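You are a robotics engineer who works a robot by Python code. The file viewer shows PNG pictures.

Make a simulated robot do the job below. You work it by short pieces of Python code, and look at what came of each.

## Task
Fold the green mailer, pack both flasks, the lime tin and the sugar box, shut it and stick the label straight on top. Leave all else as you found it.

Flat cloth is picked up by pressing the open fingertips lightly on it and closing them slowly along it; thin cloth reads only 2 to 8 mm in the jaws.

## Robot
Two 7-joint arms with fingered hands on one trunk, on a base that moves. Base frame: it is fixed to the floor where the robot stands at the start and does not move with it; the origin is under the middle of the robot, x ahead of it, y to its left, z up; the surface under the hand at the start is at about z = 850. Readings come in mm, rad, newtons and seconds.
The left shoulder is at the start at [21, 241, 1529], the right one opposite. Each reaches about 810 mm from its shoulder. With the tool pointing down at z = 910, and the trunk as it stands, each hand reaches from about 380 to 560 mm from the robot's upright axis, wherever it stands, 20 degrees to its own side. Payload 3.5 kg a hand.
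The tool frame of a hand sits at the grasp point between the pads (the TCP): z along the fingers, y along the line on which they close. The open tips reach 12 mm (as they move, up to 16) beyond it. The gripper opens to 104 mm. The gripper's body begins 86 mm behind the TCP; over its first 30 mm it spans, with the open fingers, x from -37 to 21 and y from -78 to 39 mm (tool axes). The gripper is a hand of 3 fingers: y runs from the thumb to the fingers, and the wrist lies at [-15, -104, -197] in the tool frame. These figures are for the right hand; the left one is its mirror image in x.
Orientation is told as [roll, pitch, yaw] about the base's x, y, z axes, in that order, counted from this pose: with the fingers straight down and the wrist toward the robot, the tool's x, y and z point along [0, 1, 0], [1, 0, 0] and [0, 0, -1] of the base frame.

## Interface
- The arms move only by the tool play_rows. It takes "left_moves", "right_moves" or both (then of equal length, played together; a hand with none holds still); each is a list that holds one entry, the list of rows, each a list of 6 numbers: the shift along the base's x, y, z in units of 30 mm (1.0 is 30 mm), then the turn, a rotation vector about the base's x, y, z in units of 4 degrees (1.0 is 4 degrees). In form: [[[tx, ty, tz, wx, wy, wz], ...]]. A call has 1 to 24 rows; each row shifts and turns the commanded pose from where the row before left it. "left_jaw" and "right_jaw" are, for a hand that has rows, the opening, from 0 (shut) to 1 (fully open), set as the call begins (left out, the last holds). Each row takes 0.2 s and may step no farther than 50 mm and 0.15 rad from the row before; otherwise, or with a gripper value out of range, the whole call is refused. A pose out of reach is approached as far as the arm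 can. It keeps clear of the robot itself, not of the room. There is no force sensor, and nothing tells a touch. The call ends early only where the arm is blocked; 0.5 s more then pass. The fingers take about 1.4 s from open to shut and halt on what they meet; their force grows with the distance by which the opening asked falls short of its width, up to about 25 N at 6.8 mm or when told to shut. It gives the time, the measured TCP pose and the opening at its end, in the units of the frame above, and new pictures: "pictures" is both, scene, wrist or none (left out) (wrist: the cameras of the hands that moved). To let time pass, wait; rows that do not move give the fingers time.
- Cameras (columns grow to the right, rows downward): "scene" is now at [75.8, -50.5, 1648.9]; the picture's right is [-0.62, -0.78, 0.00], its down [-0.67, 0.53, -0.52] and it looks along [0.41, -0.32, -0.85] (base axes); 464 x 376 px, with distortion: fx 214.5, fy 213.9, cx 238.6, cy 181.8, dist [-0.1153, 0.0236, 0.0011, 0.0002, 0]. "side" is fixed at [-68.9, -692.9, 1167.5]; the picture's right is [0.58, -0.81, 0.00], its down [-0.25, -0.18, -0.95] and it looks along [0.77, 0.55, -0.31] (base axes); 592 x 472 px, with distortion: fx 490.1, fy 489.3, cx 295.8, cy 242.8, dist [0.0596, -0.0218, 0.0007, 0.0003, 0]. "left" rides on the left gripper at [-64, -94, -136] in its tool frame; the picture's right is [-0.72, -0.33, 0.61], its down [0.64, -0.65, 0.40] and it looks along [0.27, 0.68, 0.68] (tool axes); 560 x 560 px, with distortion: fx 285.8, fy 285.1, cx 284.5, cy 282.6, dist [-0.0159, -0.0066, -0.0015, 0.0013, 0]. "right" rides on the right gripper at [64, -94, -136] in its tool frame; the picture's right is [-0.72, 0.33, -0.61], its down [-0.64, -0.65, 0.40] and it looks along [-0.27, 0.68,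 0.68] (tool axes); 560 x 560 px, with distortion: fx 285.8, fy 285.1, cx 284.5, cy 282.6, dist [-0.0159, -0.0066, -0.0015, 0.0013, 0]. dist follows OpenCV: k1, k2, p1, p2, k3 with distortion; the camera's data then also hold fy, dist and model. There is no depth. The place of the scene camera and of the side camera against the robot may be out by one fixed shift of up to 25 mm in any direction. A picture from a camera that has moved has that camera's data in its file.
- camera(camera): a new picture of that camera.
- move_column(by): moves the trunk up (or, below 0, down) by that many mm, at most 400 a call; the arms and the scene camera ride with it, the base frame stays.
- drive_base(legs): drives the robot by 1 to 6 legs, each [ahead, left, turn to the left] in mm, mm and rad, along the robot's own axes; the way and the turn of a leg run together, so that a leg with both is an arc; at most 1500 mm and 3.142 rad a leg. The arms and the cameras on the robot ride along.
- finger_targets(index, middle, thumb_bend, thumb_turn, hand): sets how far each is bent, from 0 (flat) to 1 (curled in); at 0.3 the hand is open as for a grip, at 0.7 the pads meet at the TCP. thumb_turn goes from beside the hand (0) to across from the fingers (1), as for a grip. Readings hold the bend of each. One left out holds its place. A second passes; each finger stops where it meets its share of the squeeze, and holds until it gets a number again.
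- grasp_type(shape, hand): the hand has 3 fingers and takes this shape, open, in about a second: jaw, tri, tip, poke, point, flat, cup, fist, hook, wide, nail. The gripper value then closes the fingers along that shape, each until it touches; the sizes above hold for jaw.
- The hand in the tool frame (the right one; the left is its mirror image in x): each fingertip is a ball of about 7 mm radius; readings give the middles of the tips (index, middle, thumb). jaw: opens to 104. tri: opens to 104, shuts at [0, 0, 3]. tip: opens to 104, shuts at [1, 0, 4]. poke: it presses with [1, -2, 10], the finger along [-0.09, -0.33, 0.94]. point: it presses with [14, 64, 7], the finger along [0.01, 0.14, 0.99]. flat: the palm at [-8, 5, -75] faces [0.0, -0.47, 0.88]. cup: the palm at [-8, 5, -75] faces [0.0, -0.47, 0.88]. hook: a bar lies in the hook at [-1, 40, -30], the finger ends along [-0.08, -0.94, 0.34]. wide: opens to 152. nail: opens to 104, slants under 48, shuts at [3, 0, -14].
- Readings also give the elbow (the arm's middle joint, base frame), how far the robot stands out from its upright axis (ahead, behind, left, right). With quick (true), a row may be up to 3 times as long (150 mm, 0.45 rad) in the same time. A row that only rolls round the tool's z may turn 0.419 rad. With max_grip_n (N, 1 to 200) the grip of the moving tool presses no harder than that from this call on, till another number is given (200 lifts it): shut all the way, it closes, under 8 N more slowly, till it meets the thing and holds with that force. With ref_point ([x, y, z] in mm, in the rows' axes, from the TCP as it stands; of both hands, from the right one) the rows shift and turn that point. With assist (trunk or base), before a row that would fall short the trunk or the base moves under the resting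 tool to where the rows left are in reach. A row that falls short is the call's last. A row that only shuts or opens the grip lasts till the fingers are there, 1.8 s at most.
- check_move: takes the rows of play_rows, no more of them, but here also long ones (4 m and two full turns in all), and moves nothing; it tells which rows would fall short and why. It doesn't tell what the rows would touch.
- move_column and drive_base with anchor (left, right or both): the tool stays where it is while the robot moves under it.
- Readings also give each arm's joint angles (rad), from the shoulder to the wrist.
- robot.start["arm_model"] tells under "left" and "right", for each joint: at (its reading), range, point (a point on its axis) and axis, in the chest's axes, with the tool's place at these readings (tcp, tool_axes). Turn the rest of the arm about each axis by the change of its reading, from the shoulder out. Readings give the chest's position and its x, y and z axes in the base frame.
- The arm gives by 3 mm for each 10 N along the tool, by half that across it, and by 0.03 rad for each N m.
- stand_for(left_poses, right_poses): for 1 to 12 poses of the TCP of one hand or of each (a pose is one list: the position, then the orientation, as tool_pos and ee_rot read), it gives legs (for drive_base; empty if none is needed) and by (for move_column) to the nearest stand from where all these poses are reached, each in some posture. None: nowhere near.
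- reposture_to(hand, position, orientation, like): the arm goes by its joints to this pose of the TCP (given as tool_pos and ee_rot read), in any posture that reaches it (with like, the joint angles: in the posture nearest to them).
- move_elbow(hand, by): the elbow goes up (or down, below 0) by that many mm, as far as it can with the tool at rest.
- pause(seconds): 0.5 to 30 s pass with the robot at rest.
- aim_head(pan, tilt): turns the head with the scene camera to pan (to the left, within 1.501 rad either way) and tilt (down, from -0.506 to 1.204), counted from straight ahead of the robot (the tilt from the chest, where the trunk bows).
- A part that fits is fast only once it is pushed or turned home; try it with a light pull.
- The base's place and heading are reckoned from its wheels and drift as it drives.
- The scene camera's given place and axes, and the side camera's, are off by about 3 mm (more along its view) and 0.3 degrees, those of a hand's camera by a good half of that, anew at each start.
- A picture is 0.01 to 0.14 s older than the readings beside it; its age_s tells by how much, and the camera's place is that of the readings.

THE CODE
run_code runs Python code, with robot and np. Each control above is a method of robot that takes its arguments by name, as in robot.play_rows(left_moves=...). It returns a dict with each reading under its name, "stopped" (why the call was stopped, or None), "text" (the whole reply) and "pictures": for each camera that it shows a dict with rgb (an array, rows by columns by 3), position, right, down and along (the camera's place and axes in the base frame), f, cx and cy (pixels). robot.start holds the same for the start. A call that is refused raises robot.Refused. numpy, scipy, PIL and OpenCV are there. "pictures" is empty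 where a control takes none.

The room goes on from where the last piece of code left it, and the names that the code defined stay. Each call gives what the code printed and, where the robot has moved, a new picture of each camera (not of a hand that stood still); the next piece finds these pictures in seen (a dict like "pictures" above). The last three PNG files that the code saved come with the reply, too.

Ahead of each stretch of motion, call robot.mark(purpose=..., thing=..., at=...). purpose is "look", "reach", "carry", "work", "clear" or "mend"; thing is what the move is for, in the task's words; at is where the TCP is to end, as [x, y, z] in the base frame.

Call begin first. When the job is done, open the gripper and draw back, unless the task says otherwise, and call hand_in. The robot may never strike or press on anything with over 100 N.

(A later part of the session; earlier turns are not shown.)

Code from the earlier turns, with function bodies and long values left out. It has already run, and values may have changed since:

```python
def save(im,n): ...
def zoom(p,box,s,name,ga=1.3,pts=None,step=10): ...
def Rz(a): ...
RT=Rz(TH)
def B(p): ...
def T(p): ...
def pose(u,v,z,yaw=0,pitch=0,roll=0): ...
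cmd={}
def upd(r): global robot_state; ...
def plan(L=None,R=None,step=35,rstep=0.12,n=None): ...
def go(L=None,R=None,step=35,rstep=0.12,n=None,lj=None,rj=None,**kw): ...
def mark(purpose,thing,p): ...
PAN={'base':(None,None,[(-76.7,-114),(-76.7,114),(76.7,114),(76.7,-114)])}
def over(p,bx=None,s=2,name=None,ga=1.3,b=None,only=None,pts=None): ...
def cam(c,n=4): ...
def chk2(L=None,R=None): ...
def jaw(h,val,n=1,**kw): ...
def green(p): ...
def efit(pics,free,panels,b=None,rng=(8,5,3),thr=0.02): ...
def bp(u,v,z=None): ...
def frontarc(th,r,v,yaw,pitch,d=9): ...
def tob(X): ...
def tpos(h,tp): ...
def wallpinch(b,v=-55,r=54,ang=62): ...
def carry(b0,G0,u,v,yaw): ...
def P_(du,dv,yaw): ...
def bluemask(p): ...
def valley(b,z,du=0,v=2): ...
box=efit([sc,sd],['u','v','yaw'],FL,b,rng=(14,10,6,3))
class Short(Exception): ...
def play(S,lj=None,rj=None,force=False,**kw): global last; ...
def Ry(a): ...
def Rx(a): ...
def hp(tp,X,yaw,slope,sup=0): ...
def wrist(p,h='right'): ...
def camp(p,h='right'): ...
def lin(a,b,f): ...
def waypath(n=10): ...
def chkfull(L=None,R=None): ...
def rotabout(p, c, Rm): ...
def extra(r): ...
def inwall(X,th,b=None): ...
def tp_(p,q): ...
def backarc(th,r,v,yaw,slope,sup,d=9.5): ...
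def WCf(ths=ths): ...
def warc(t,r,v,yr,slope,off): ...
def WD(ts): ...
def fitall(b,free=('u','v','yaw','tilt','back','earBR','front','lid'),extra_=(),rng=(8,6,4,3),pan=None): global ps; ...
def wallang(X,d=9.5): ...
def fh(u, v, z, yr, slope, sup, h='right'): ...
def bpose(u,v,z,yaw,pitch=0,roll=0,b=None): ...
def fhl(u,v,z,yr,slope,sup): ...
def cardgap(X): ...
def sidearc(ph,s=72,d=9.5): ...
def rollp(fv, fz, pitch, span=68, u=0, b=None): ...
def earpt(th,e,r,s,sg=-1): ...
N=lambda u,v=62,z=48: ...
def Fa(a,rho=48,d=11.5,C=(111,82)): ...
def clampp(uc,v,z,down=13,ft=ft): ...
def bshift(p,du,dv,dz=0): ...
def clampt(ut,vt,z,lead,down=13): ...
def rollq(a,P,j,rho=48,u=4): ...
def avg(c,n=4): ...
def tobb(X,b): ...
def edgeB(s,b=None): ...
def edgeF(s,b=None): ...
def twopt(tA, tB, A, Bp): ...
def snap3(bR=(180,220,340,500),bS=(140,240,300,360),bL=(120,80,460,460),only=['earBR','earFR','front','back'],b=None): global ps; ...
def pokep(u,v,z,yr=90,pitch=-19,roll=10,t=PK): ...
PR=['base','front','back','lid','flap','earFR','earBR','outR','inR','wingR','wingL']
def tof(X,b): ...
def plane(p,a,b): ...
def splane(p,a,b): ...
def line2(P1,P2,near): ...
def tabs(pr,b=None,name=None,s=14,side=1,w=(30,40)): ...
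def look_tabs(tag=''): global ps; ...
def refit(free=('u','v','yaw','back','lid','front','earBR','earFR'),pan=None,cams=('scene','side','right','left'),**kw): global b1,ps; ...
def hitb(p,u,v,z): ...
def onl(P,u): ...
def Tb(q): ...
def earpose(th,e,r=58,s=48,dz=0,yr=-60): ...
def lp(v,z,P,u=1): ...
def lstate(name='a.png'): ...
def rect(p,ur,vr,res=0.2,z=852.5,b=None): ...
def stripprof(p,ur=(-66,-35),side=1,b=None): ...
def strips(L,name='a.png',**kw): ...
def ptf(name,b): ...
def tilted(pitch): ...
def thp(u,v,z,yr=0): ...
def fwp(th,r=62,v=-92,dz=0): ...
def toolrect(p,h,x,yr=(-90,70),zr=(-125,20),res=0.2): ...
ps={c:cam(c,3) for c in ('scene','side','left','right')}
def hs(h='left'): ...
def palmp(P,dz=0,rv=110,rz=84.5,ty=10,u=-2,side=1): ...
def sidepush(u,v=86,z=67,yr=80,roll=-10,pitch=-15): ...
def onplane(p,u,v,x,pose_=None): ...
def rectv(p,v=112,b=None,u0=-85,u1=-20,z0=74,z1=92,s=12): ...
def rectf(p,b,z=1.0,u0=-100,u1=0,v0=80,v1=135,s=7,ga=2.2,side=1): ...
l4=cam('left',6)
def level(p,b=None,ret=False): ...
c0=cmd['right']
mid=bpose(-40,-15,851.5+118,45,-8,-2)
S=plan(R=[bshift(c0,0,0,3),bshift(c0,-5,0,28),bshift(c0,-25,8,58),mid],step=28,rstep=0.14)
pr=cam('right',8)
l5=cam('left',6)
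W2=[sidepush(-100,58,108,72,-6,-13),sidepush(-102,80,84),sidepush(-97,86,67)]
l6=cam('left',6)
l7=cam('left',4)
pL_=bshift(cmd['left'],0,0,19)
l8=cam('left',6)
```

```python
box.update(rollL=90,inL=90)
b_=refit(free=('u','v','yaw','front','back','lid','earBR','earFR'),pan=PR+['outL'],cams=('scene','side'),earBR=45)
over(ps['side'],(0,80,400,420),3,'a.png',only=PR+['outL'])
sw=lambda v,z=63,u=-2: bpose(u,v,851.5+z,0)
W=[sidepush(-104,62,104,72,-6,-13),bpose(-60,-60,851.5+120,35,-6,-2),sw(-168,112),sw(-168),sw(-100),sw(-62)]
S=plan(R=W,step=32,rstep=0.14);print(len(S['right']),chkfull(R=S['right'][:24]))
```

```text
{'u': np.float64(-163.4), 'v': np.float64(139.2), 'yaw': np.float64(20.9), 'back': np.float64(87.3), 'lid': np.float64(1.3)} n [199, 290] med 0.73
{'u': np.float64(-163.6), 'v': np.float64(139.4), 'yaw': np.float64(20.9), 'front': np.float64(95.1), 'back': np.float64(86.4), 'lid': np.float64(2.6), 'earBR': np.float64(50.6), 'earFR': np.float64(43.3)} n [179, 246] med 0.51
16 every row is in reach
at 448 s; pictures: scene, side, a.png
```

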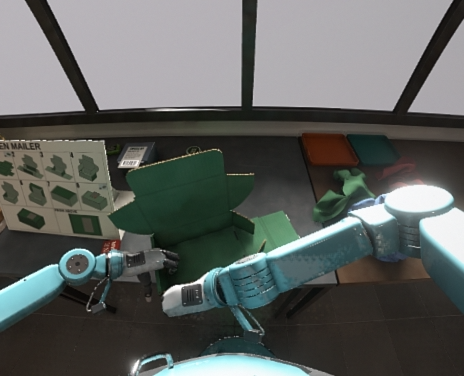

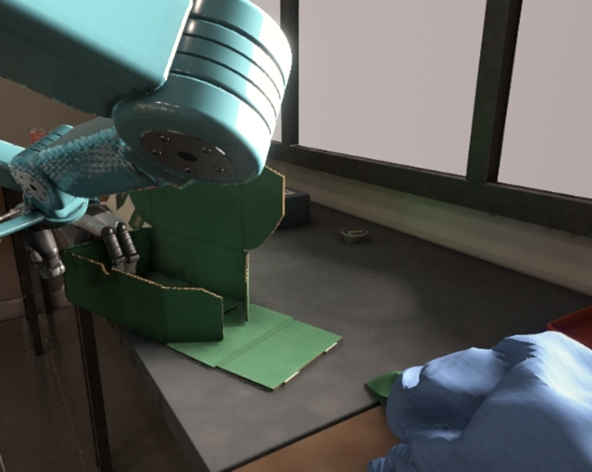

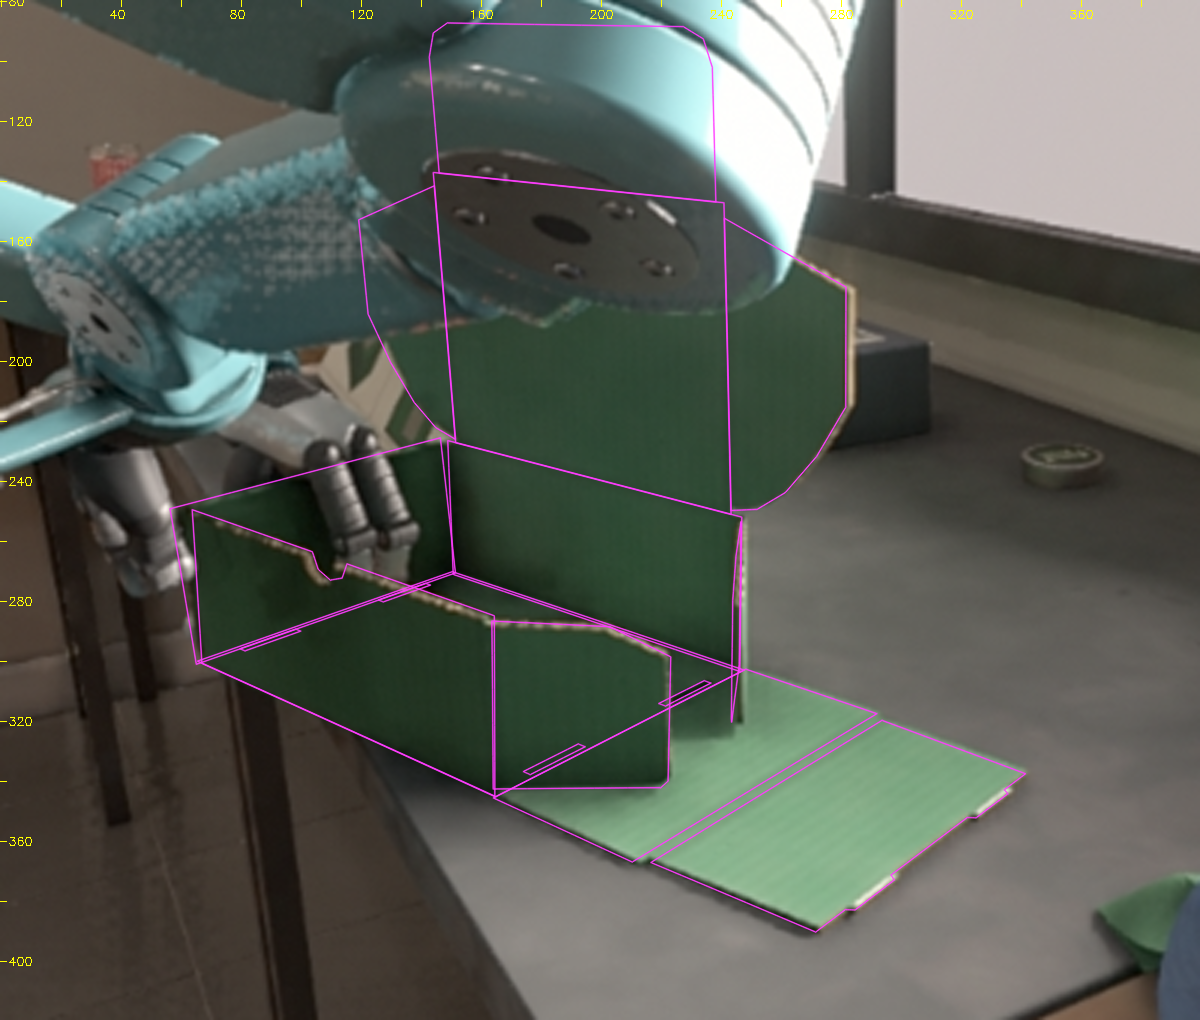

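```python
box.update(front=89.8,earFR=38.5,earBR=48,u=-164,v=140,yaw=21)
W=[sidepush(-104,62,104,72,-6,-13),bpose(-60,-60,851.5+120,35,-6,-2),sw(-166,112),sw(-170,90),sw(-168)]
S=plan(R=W,step=30,rstep=0.13);n=len(S['right'])
pl_=bshift(cmd['left'],0,0,-17.5)
Lp=plan(L=pl_,n=4)['left'];S['left']=Lp+[Lp[-1]]*(n-len(Lp))
mark('reach','right ears of the green mailer',W[-1])
play(S,rj=0.9)
hs();hs('right')
b_=refit(free=('u','v','yaw','front','back','lid','earBR','earFR'),pan=PR+['outL'],cams=('scene','side','right','left'))
```

```text
left TCP box [-2.3 82.2  5.6] err [ 0.1 -3.   8.9] ang 0.4 bend [0.76, 0.76, 0.0, 0.69] w 69.3
   tips box [[-7.6, 89.7, 7.9], [7.0, 90.4, 11.0], [-49.5, 160.2, -9.9]] tool [[-5.1, -6.0, -5.1], [9.5, -5.1, -8.2], [-45.6, -78.5, -17.5]]
right TCP box [  -1.3 -171.9   63.8] err [ 0.7 -3.9  0.8] ang 0.2 bend [0.34, 0.34, 0.33, 0.98] w 93.3
   tips box [[53.6, -165.4, 60.0], [52.9, -183.0, 59.7], [-56.4, -171.8, 60.9]] tool [[6.4, 54.9, 3.9], [-11.2, 54.2, 4.1], [0.2, -55.1, 2.8]]
{'u': np.float64(-162.8), 'v': np.float64(139.1), 'yaw': np.float64(20.6), 'back': np.float64(86.6), 'lid': np.float64(2.4)} n [332, 291] med 0.58
{'u': np.float64(-163.0), 'v': np.float64(139.7), 'yaw': np.float64(20.8), 'front': np.float64(90.8), 'back': np.float64(85.4), 'lid': np.float64(3.9), 'earBR': np.float64(48.1), 'earFR': np.float64(40.0)} n [303, 237, 59, 96] med 0.56
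at 452 s; pictures: scene, right, left, side
```

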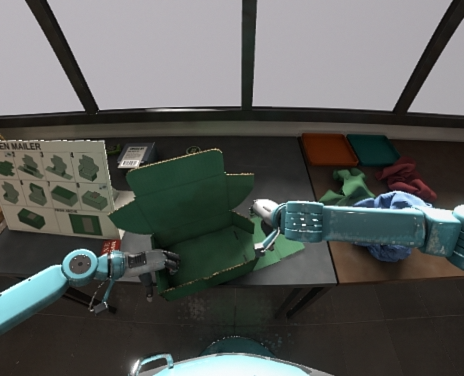

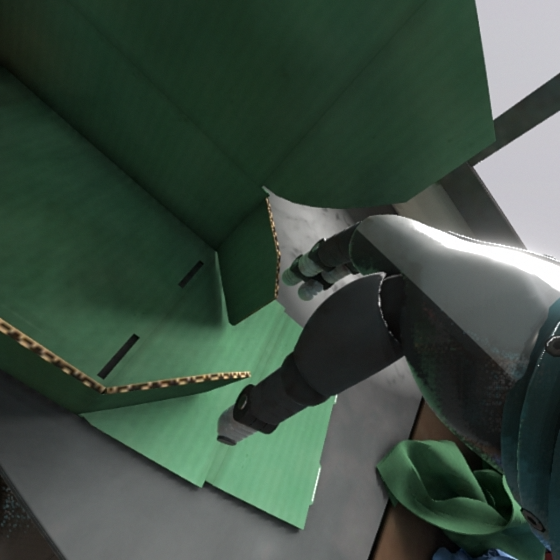

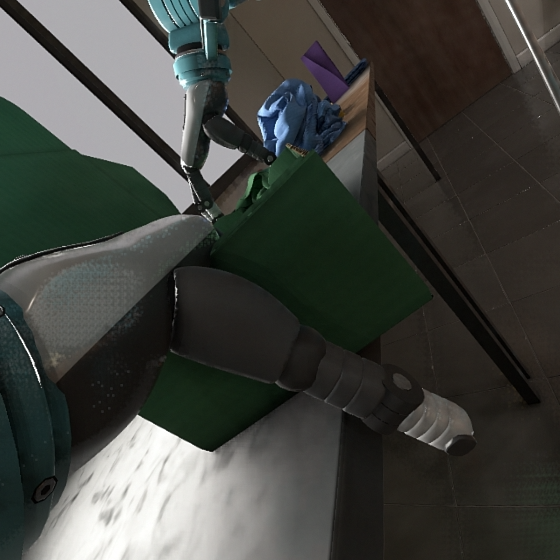

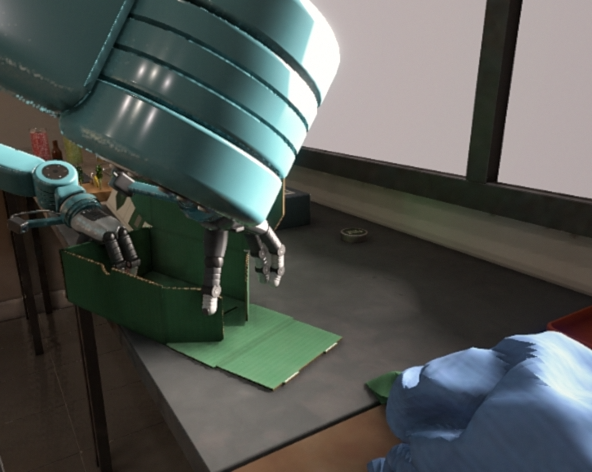

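```python
mark('work','right ears of the green mailer',sw(-60))
go(R=sw(-92,61),n=6,rj=0.68,max_grip_n=25)
hs('right')
go(R=sw(-60,60),n=4,rj=1.0)
hs('right');hs()
b_=refit(free=('u','v','yaw','front','back','lid','earBR','earFR'),pan=PR+['outL'],cams=('scene','side','right','left'),earBR=168,earFR=168,front=86)
over(ps['right'],(0,100,420,520),2.5,'a.png',only=PR+['outL'],ga=1.8)
```

```text
right TCP box [  0.8 -94.2  60.1] err [ 2.8 -2.2 -0.9] ang 0.1 bend [0.47, 0.45, 0.49, 1.0] w 58.6
   tips box [[36.7, -88.3, 55.5], [41.1, -105.0, 56.5], [-34.1, -95.7, 56.9]] tool [[6.0, 35.9, 4.6], [-10.7, 40.3, 3.6], [-1.5, -34.9, 3.2]]
right TCP box [  0.1 -60.9  61.9] err [ 2.1 -0.9  1.9] ang 0.2 bend [0.31, 0.3, 0.34, 0.99] w 97.9
   tips box [[56.9, -54.8, 58.2], [60.3, -72.1, 58.5], [-61.8, -60.1, 61.2]] tool [[6.2, 56.8, 3.7], [-11.1, 60.2, 3.5], [0.7, -61.9, 0.6]]
left TCP box [-3.5 82.9  5.6] err [ 0.1 -2.9  8.9] ang 0.5 bend [0.76, 0.76, 0.0, 0.69] w 69.4
   tips box [[-8.8, 90.3, 7.9], [5.8, 91.1, 11.0], [-51.1, 160.6, -9.9]] tool [[-5.1, -6.0, -5.1], [9.5, -5.1, -8.2], [-45.6, -78.5, -17.5]]
{'u': np.float64(-162.8), 'v': np.float64(138.8), 'yaw': np.float64(20.8), 'back': np.float64(82.6), 'lid': np.float64(3.3)} n [321, 297] med 0.74
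{'u': np.float64(-162.3), 'v': np.float64(139.9), 'yaw': np.float64(21.0), 'front': np.float64(85.3), 'back': np.float64(82.5), 'lid': np.float64(3.3), 'earBR': np.float64(164.1), 'earFR': np.float64(168.4)} n [285, 263, 142, 76] med 0.68
at 456 s; pictures: scene, right, side, a.png
```

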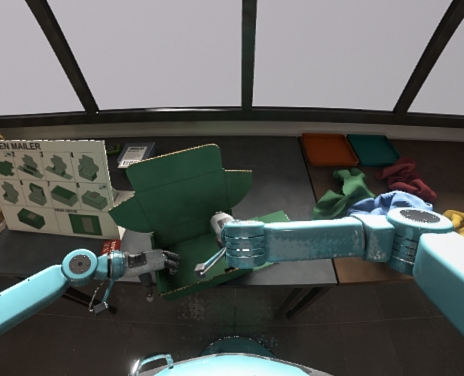

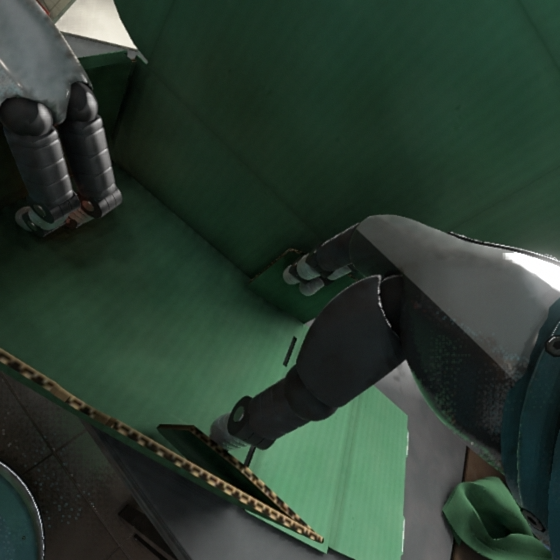

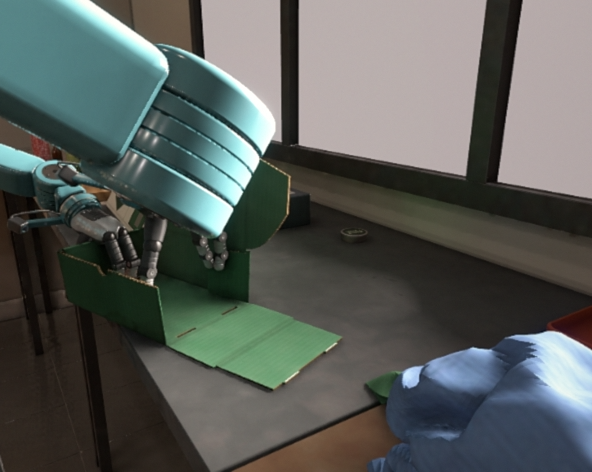

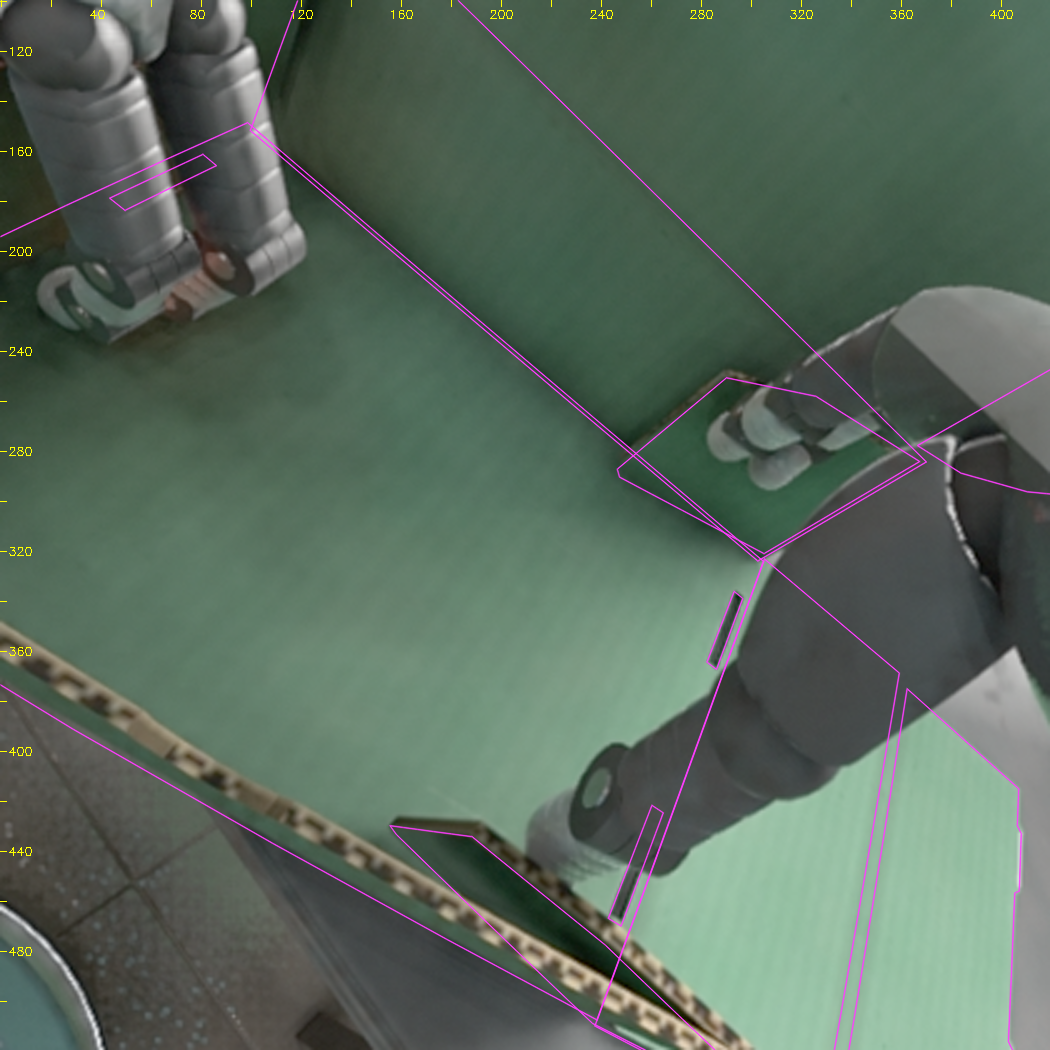

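```python
go(R=[sw(-60,60,6),sw(-60,60,-12)],n=5)
hs('right')
mark('clear','right ears of the green mailer',sw(-165,66))
go(R=sw(-100,61,-3),n=3,rj=0.62)
go(R=sw(-168,68,-3),n=4)
hs('right')
b_=refit(free=('u','v','yaw','front','back','lid','earBR','earFR'),pan=PR+['outL'],cams=('scene','side','right','left'),earBR=86,earFR=86,front=86,back=84)
over(ps['right'],(0,100,420,520),2.5,'a.png',only=PR+['outL'],ga=1.8)
```

```text
right TCP box [ -9.6 -63.6  61.9] err [ 2.4 -3.6  1.9] ang 0.2 bend [0.3, 0.3, 0.35, 1.0] w 96.7
   tips box [[48.3, -57.4, 58.9], [49.2, -74.9, 57.6], [-63.2, -62.0, 60.9]] tool [[6.1, 57.9, 3.2], [-11.4, 58.8, 4.5], [1.7, -53.6, 0.8]]
right TCP box [  -2.  -168.4   68.1] err [ 1.  -0.4  0.1] ang 0.3 bend [0.45, 0.45, 0.46, 1.0] w 64.2
   tips box [[36.5, -162.5, 64.6], [36.6, -179.8, 64.3], [-42.5, -168.2, 64.9]] tool [[5.8, 38.5, 3.6], [-11.5, 38.5, 3.9], [0.4, -40.5, 3.1]]
{'u': np.float64(-162.2), 'v': np.float64(138.9), 'yaw': np.float64(20.9), 'back': np.float64(81.0), 'lid': np.float64(5.5)} n [356, 298] med 0.72
{'u': np.float64(-161.9), 'v': np.float64(139.5), 'yaw': np.float64(21.0), 'front': np.float64(85.0), 'back': np.float64(81.3), 'lid': np.float64(5.0), 'earBR': np.float64(95.3), 'earFR': np.float64(90.8)} n [337, 268, 118, 80] med 0.55
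at 462 s; pictures: scene, right, side, a.png
```

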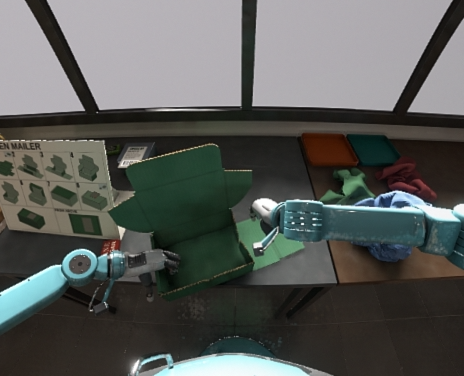

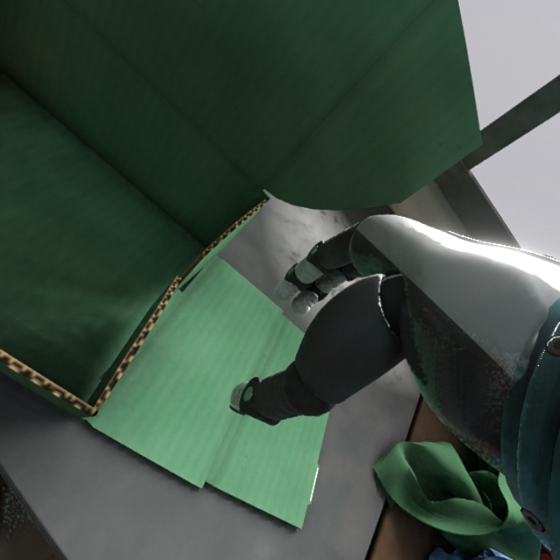

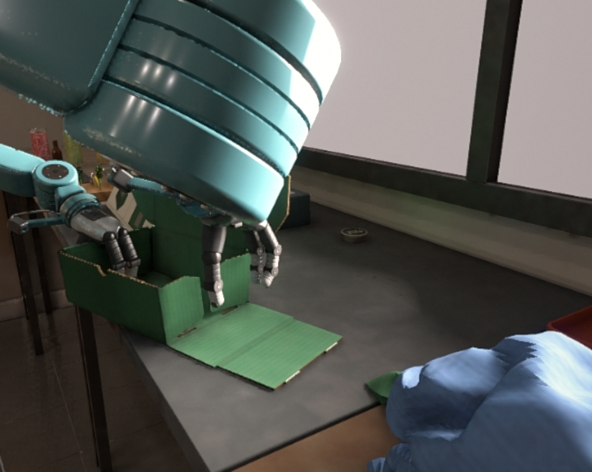

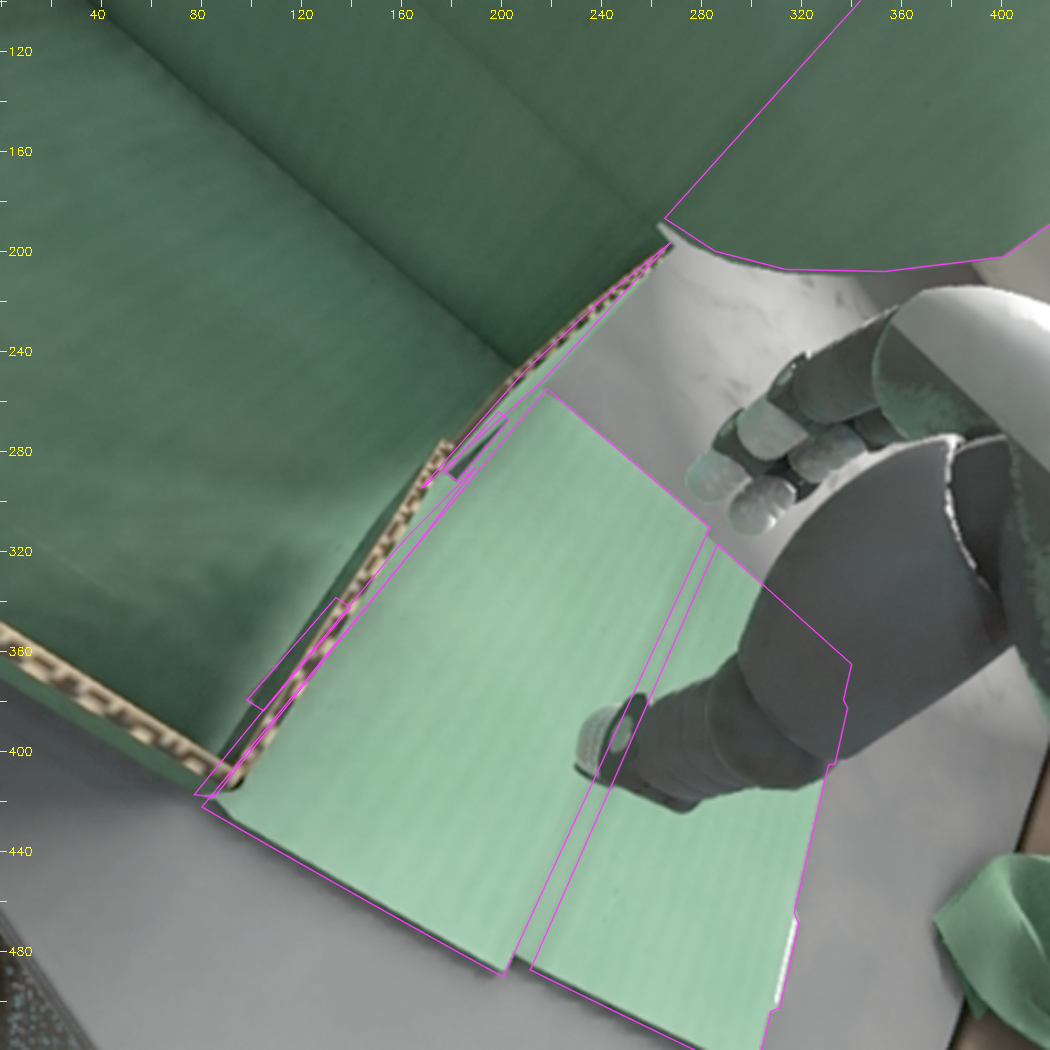

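```python
l9=cam('left',6)
save(np.vstack([rectv(l6),rectv(l9)]),'b.png')
over(ps['side'],(40,200,300,380),5,'a.png',only=PR+['outL'],ga=1.8)
hs()
print(PAN['earBR'],PAN['back'])
```

```text
left TCP box [-4.1 83.6  5.6] err [ 0.2 -2.9  8.9] ang 0.4 bend [0.76, 0.76, 0.0, 0.69] w 69.4
   tips box [[-9.3, 91.0, 7.8], [5.3, 91.8, 11.0], [-51.4, 161.4, -10.1]] tool [[-5.1, -6.0, -5.1], [9.5, -5.1, -8.2], [-45.6, -78.5, -17.5]]
('back', ((0, -112), (-1, 0)), [(80, -112), (80, -181), (83, -184), (139.5, -184), (152, -159), (154.5, -112)]) ('base', ((76.7, 0), (0, -1)), [(76.7, -112), (76.7, 112), (157, 112), (157, -112)])
at 462 s; pictures: b.png, a.png
```

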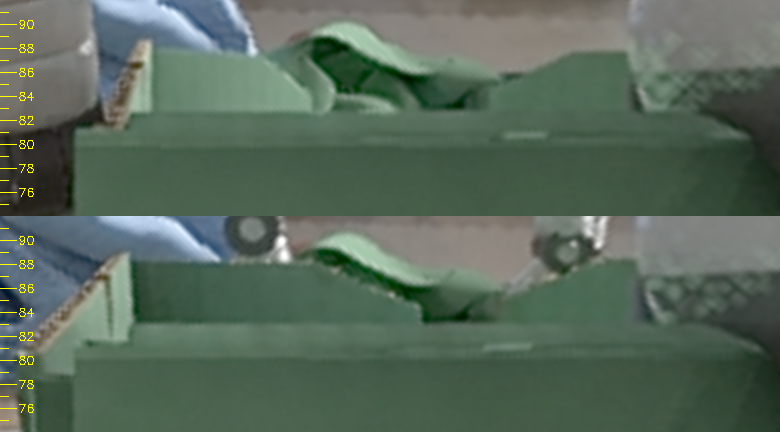

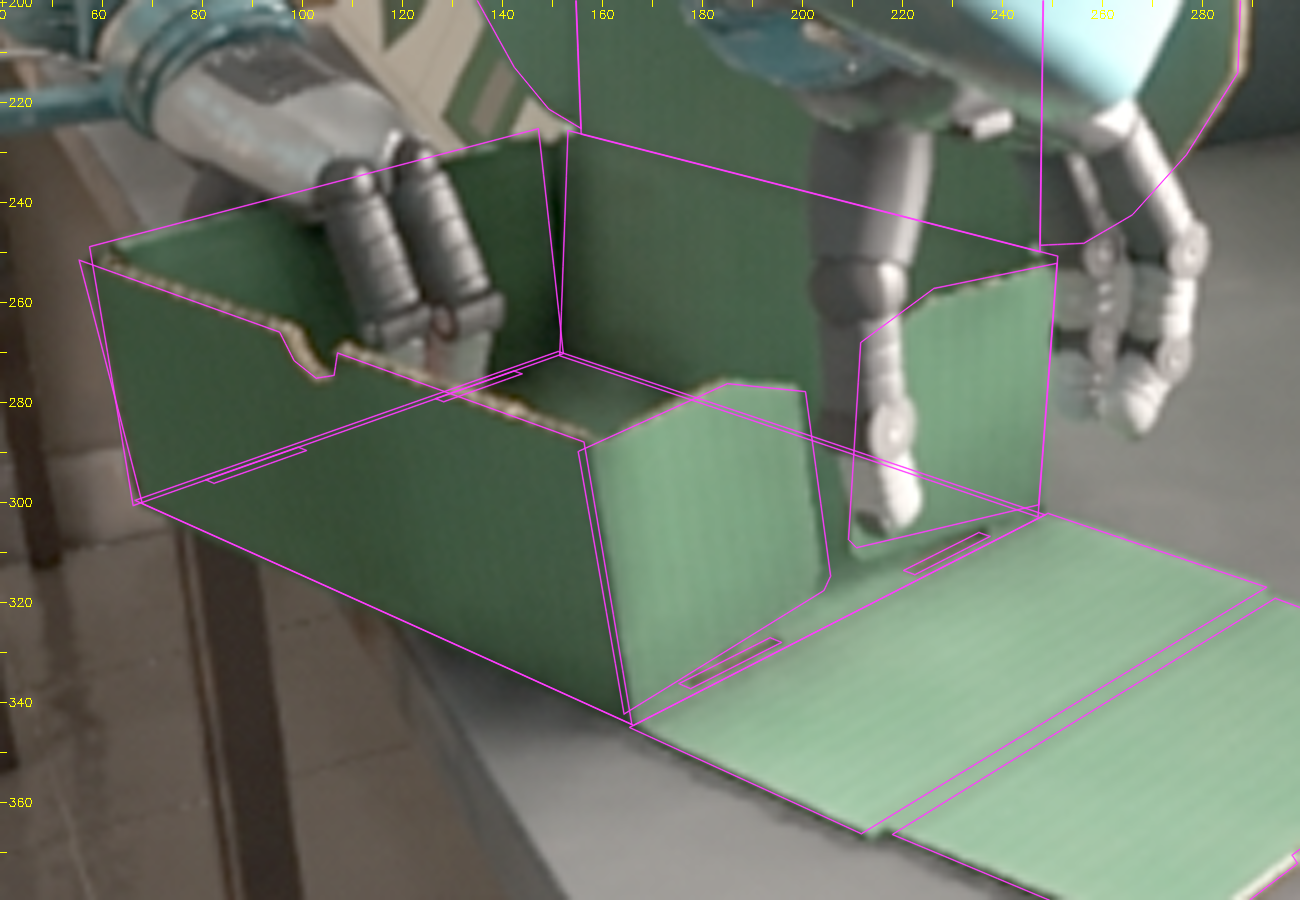

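```python
bt=dict(box,u=-158,v=125,yaw=-19)
def rpR(fv,fz,P,j=0.52,u=-15,b=None):
    span=14+104*j
    p,Rm=bpose(u,-fv,851.5+fz,90,-P,0,b);return p-Rm@np.array([-2,span/2,4.]),Rm
def arcR(ph,s,P=58,u=-20,b=None,d=9.5):
    t=np.radians(ph);return rpR(115+s*np.cos(t)+d*np.sin(t),s*np.sin(t)-d*np.cos(t),P,0.52,u,b)
def lpb(v,z,P,u=1,b=None): return bpose(u,v,851.5+z,-90,-P,0,b)
def bmix(t): return dict(box,**{k:box[k]+(bt[k]-box[k])*t for k in('u','v','yaw')})
def rollW(b):
    return [rpR(300,-45,58,u=-30,b=b),rpR(263,-45,58,u=-28,b=b),arcR(0,149,u=-28,b=b),arcR(15,149,u=-26,b=b),arcR(30,146,u=-22,b=b),arcR(45,141,u=-16,b=b),arcR(60,136,u=-10,b=b),arcR(75,131,u=-5,b=b),rpR(116,131,58,u=-2,b=b)]+[rpR(*Fa(a),P,u=-2,b=b) for a,P in[(25,58),(42,53),(60,43),(75,33),(90,24),(105,19),(120,12)]]
wait=rpR(350,45,50,u=-25,b=bt)
WR=[bpose(-10,-190,851.5+110,5,-5),pose(-190,-130,960,50,-25),wait]
WL=[lpb(92,36,12,-2),lpb(111.5,40,6)]+[lpb(111.5,40,6,b=bmix(t)) for t in np.linspace(0,1,7)[1:]]+[lpb(110,9,-6,b=bt)]
S=plan(L=WL,step=45,rstep=0.14);print(len(S['left']),chkfull(L=S['left']))
S=plan(R=WR+rollW(bt),step=60,rstep=0.3);print(len(S['right']),chkfull(R=S['right'][:24]))
for w in [wait]+rollW(bt)[::3]: print(T(w[0]).round(),wrist(w).round(),camp(w,'right').round(),round(np.linalg.norm(wrist(w)-[-512,-189,1300])))
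for w in WL[-2:]: print(wrist(w,'left').round(),cardgap(wrist(w,'left')),camp(w,'left').round())
```

```text
9 every row is in reach
16 every row is in reach
[-306. -221.  873.] [-362. -432.  920.] [-420. -356.  888.] 475
[-293. -169.  780.] [-351. -383.  796.] [-407. -304.  772.] 564
[-277. -133.  854.] [-335. -348.  870.] [-391. -269.  846.] 491
[-239.  -72.  938.] [-297. -287.  954.] [-353. -207.  930.] 419
[-202.   10.  955.] [-260. -205.  971.] [-316. -125.  947.] 415
[-194.   33.  942.] [-243. -155. 1050.] [-304.  -90. 1005.] 369
[-194.   34.  916.] [-226. -106. 1087.] [-293.  -59. 1030.] 366
[ -66.  342. 1077.] 81 [-146.  353. 1017.]
[ -80.  302. 1067.] 88 [-156.  324. 1006.]
at 462 s; pictures: scene, side
```

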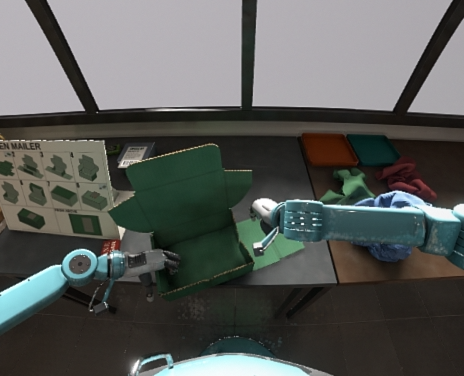

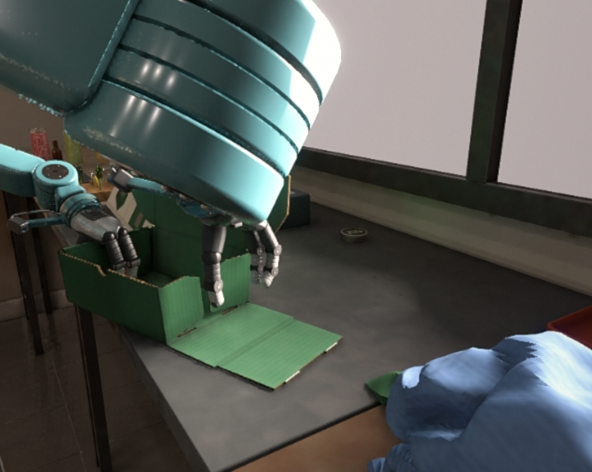

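```python
mark('reach','green mailer',WL[1])
S=plan(R=WR,step=32,rstep=0.13);n=len(S['right']);k=n//2
SL=plan(L=[bshift(cmd['left'],0,0,22),WL[0]],n=k)['left'][:]
print(n,k,len(SL))
play({'left':SL,'right':S['right'][:len(SL)]},rj=0.52)
hs()
rest=S['right'][len(SL):]
SL=plan(L=WL[1],n=len(rest))['left']
play({'left':SL,'right':rest},lj=0.0,max_grip_n=15)
jaw('left',0)
hs();hs('right')
b_=refit(free=('u','v','yaw','front','back','lid','earBR','earFR'),pan=PR+['outL'],cams=('scene','side','left'))
```

```text
12 6 6
left TCP box [-3.2 91.2 35.6] err [-1.2 -0.8 -0.4] ang 0.4 bend [0.76, 0.76, 0.0, 0.69] w 70.4
   tips box [[-8.4, 97.8, 39.0], [6.3, 97.9, 42.6], [-49.1, 171.4, 37.0]] tool [[-5.2, -5.8, -4.7], [9.5, -5.1, -8.2], [-45.6, -78.5, -17.5]]
left TCP box [  0.8 111.9  39.3] err [-0.2  0.4 -0.7] ang 0.4 bend [0.71, 0.71, 0.63, 1.0] w 3.5
   tips box [[-5.7, 109.9, 34.6], [11.3, 109.2, 36.3], [1.1, 129.0, 34.7]] tool [[-6.6, 1.5, 4.8], [10.4, 2.4, 3.3], [0.3, -17.5, 2.8]]
right TCP box [-264.3 -284.1   19. ] err [-1.2  0.9 -2.5] ang 0.2 bend [0.49, 0.49, 0.49, 1.0] w 53.7
   tips box [[-252.6, -261.3, 42.5], [-240.2, -271.6, 42.7], [-276.2, -298.6, -9.2]] tool [[5.6, 34.0, 4.0], [-10.5, 34.2, 3.9], [-0.1, -33.7, 3.7]]
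{'u': np.float64(-163.9), 'v': np.float64(143.5), 'yaw': np.float64(20.3), 'back': np.float64(80.9), 'lid': np.float64(5.4)} n [388, 340] med 0.73
{'u': np.float64(-163.8), 'v': np.float64(143.2), 'yaw': np.float64(20.5), 'front': np.float64(86.3), 'back': np.float64(81.0), 'lid': np.float64(5.2), 'earBR': np.float64(94.9), 'earFR': np.float64(93.4)} n [365, 297, 158] med 0.6
at 467 s; pictures: scene, right, left, side
```

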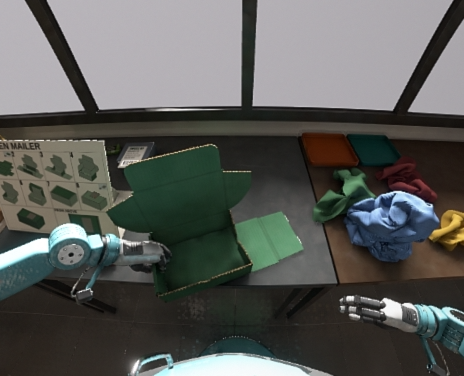

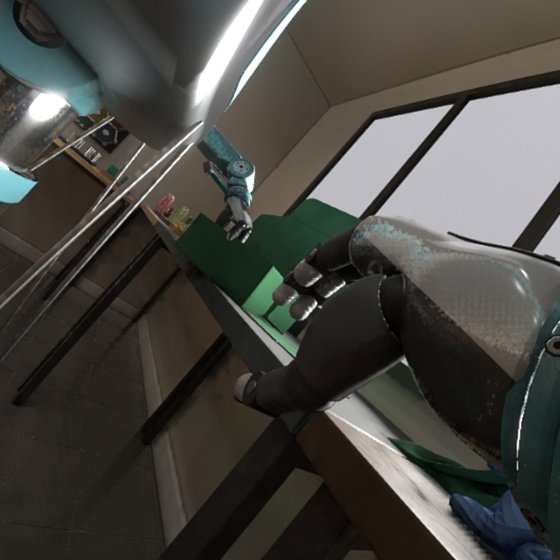

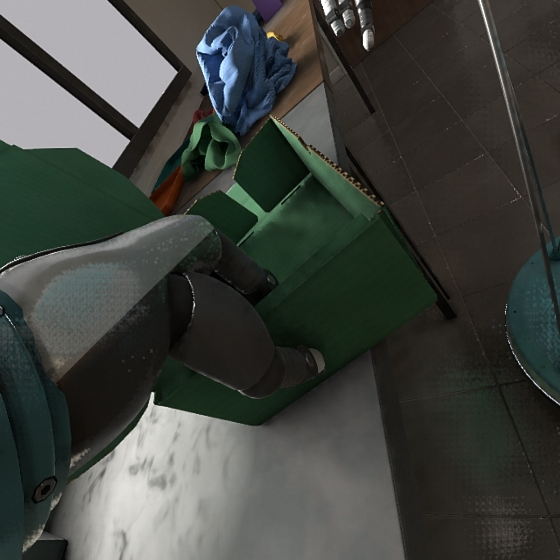

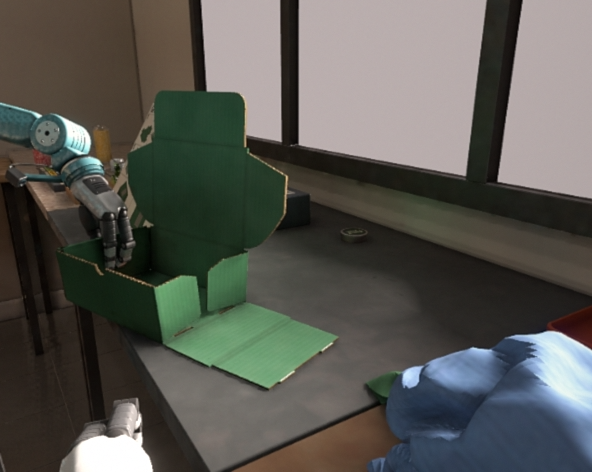

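```python
hs()
def carry(p,b0,b1_):
    # move tool pose p rigidly from box pose b0 to b1_
    Rz_=Rz(np.radians(b1_['yaw']-b0['yaw']));X=T(p[0])-[b0['u'],b0['v'],0]
    return B(Rz_@X+[b1_['u'],b1_['v'],0]),RT@Rz_@RT.T@p[1]
c0=cmd['left'];b0=dict(box)
W=[carry(c0,b0,bmix(t)) for t in np.linspace(0,1,9)[1:]]
mark('carry','green mailer',W[-1])
go(L=W,n=9,lj=0.0,max_grip_n=20)
box.update(u=bt['u'],v=bt['v'],yaw=bt['yaw'])
b_=refit(free=('u','v','yaw','front','back','lid','earBR','earFR'),pan=PR+['outL'],cams=('scene','side','left'))
hs()
over(ps['scene'],(100,130,360,340),4,'a.png',only=PR+['outL'])
```

```text
left TCP box [  0.4 107.7  39.3] err [-0.2  0.4 -0.7] ang 0.4 bend [0.71, 0.71, 0.63, 1.0] w 3.5
   tips box [[-6.1, 105.6, 34.6], [10.9, 105.1, 36.3], [0.5, 124.8, 34.7]] tool [[-6.6, 1.5, 4.8], [10.4, 2.4, 3.3], [0.3, -17.5, 2.8]]
{'u': np.float64(-150.4), 'v': np.float64(121.6), 'yaw': np.float64(-15.4), 'back': np.float64(83.6), 'lid': np.float64(2.0)} n [351, 301] med 0.76
{'u': np.float64(-149.9), 'v': np.float64(124.8), 'yaw': np.float64(-15.5), 'front': np.float64(86.7), 'back': np.float64(82.7), 'lid': np.float64(2.9), 'earBR': np.float64(85.3), 'earFR': np.float64(91.6)} n [318, 247, 167] med 0.74
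left TCP box [ -0.5 102.5  41.7] err [ 0.1 -2.6  1.7] ang 0.1 bend [0.7, 0.72, 0.63, 1.0] w 0.2
   tips box [[-6.3, 102.3, 37.9], [9.9, 101.1, 38.4], [-0.2, 119.9, 36.8]] tool [[-5.7, 0.2, 3.8], [10.5, 0.5, 3.4], [-0.6, -17.8, 3.1]]
at 469 s; pictures: scene, left, side, a.png
```

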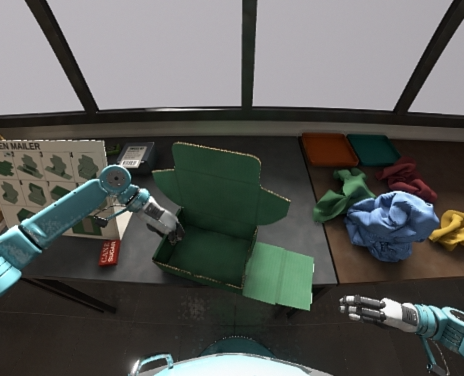

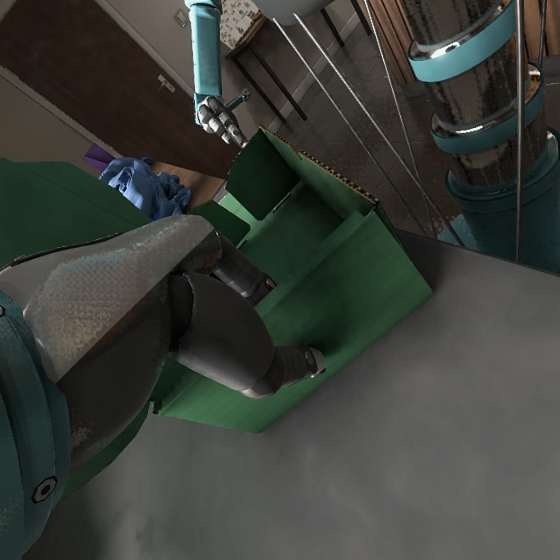

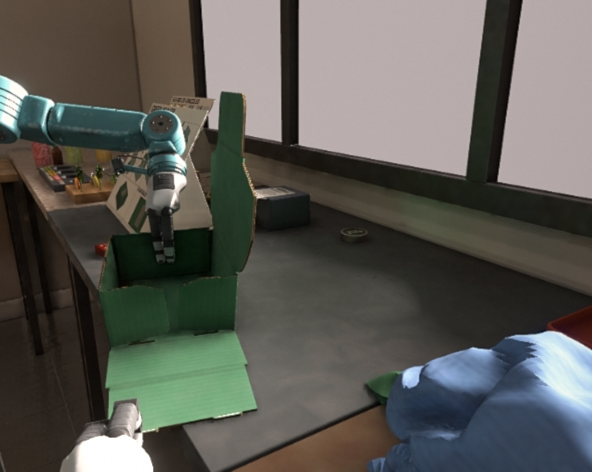

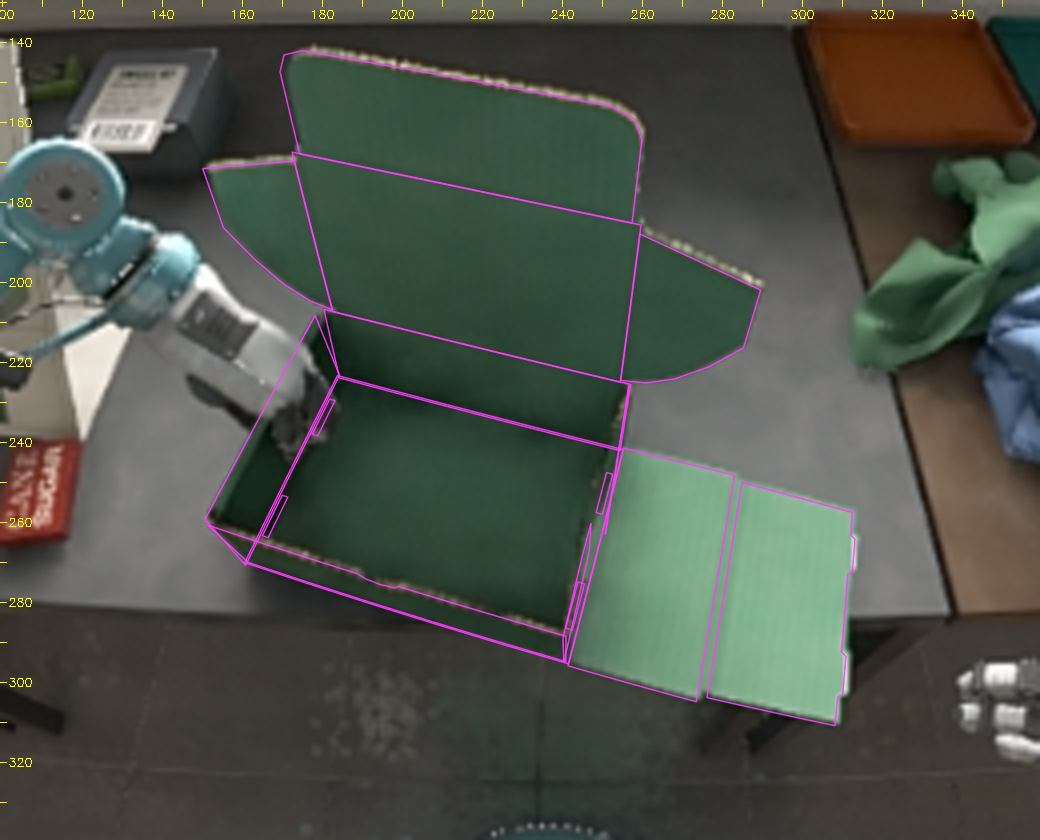

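```python
c0=cmd['left']
p=rotabout(c0,T(c0[0]),Rz(np.radians(-5.5)))
mark('carry','green mailer',p)
go(L=p,n=3)
b_=refit(free=('u','v','yaw','front','back','lid','earBR','earFR'),pan=PR+['outL'],cams=('scene','side','left'),u=-158,v=127,yaw=-20)
pin=lpb(110,8,-6)
mark('work','green mailer (hold it down)',pin)
go(L=[lpb(109,40,4),lpb(110,34,-2),lpb(110,20,-6),pin],n=7,lj=0.85,max_grip_n=25)
hs()
b_=refit(free=('u','v','yaw','front','back','lid','earBR','earFR'),pan=PR+['outL'],cams=('scene','side','left'))
```

```text
{'u': np.float64(-157.2), 'v': np.float64(126.2), 'yaw': np.float64(-19.5), 'back': np.float64(83.6), 'lid': np.float64(1.9)} n [352, 371] med 0.81
{'u': np.float64(-157.6), 'v': np.float64(127.4), 'yaw': np.float64(-19.5), 'front': np.float64(86.5), 'back': np.float64(82.7), 'lid': np.float64(3.1), 'earBR': np.float64(83.7), 'earFR': np.float64(92.5)} n [320, 300, 153] med 0.75
left TCP box [  3.1 109.8  17. ] err [ 2.1 -0.2  9. ] ang 1.1 bend [0.37, 0.38, 0.33, 0.99] w 89.7
   tips box [[-2.9, 61.7, 9.0], [14.2, 61.5, 9.8], [3.3, 165.1, 18.5]] tool [[-5.9, 48.6, 3.8], [11.2, 48.7, 3.1], [0.2, -55.2, 3.3]]
{'u': np.float64(-158.3), 'v': np.float64(128.0), 'yaw': np.float64(-20.9), 'back': np.float64(83.7), 'lid': np.float64(1.9)} n [353, 397] med 0.9
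{'u': np.float64(-159.0), 'v': np.float64(127.2), 'yaw': np.float64(-20.9), 'front': np.float64(86.4), 'back': np.float64(83.9), 'lid': np.float64(1.4), 'earBR': np.float64(93.1), 'earFR': np.float64(92.3)} n [303, 329, 163] med 0.73
at 472 s; pictures: scene, left, side
```

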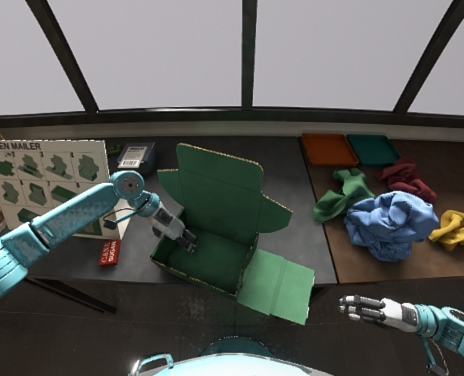

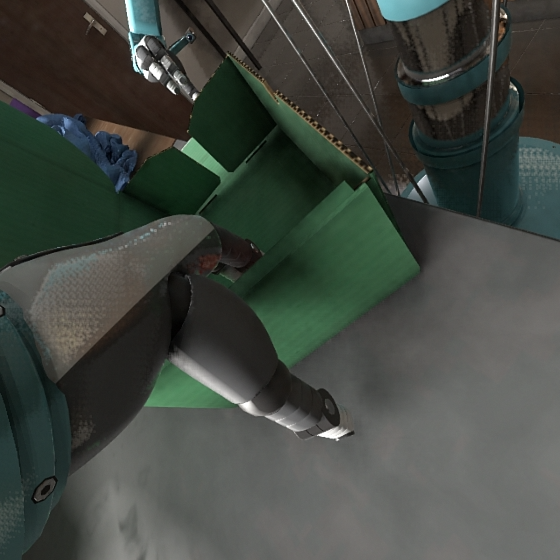

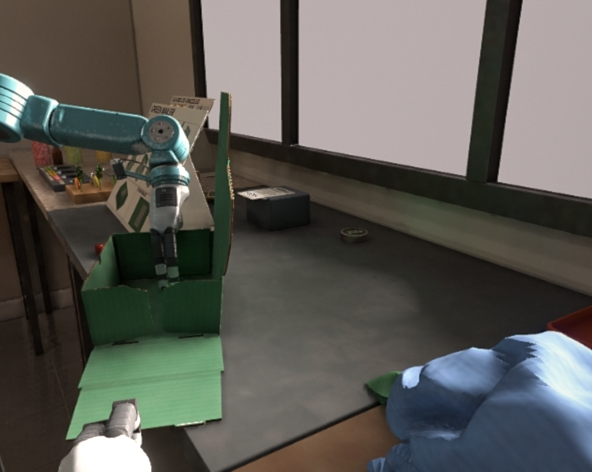

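```python
RW=rollW(box)
mark('reach','right side flap of the green mailer',RW[1])
print(chkfull(R=plan(R=RW[:9],step=30)['right']))
go(R=[rpR(325,-10,55,u=-30),RW[0],RW[1]],step=28)
mark('work','right side flap of the green mailer',RW[8])
go(R=RW[2:9],step=24)
hs('right');hs()
b_=refit(free=('u','v','yaw','outR','rollR','inR'),pan=PR+['outL'],cams=('scene','side','left','right'),outR=78,rollR=12,inR=12)
over(ps['right'],None,1.7,'a.png',only=PR+['outL','rollR'],ga=1.6)
over(ps['scene'],(130,160,340,340),5,'b.png',only=PR+['outL','rollR'])
```

```text
every row is in reach
right TCP box [  -1.7 -137.5  104.7] err [ 2.3 -0.1  0.4] ang 0.4 bend [0.49, 0.49, 0.49, 1.0] w 53.8
   tips box [[-7.3, -116.2, 131.5], [8.8, -116.3, 131.8], [-1.1, -153.4, 73.9]] tool [[5.6, 34.0, 4.0], [-10.5, 34.2, 3.9], [-0.5, -34.6, 2.7]]
left TCP box [  3.9 108.3  17. ] err [ 4.3 -2.4  9. ] ang 1.8 bend [0.36, 0.36, 0.37, 0.98] w 87.1
   tips box [[0.2, 56.7, 9.1], [16.3, 58.6, 9.6], [2.8, 160.6, 17.9]] tool [[-5.1, 51.9, 3.8], [11.0, 50.4, 3.7], [0.2, -52.2, 3.1]]
{'u': np.float64(-159.4), 'v': np.float64(122.8), 'yaw': np.float64(-20.4)} n [301, 307] med 0.94
{'u': np.float64(-160.7), 'v': np.float64(121.2), 'yaw': np.float64(-20.4), 'outR': np.float64(89.1), 'rollR': np.float64(-30.8), 'inR': np.float64(50.4)} n [300, 240, 126, 97] med 0.73
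at 478 s; pictures: scene, right, side, a.png, b.png
```

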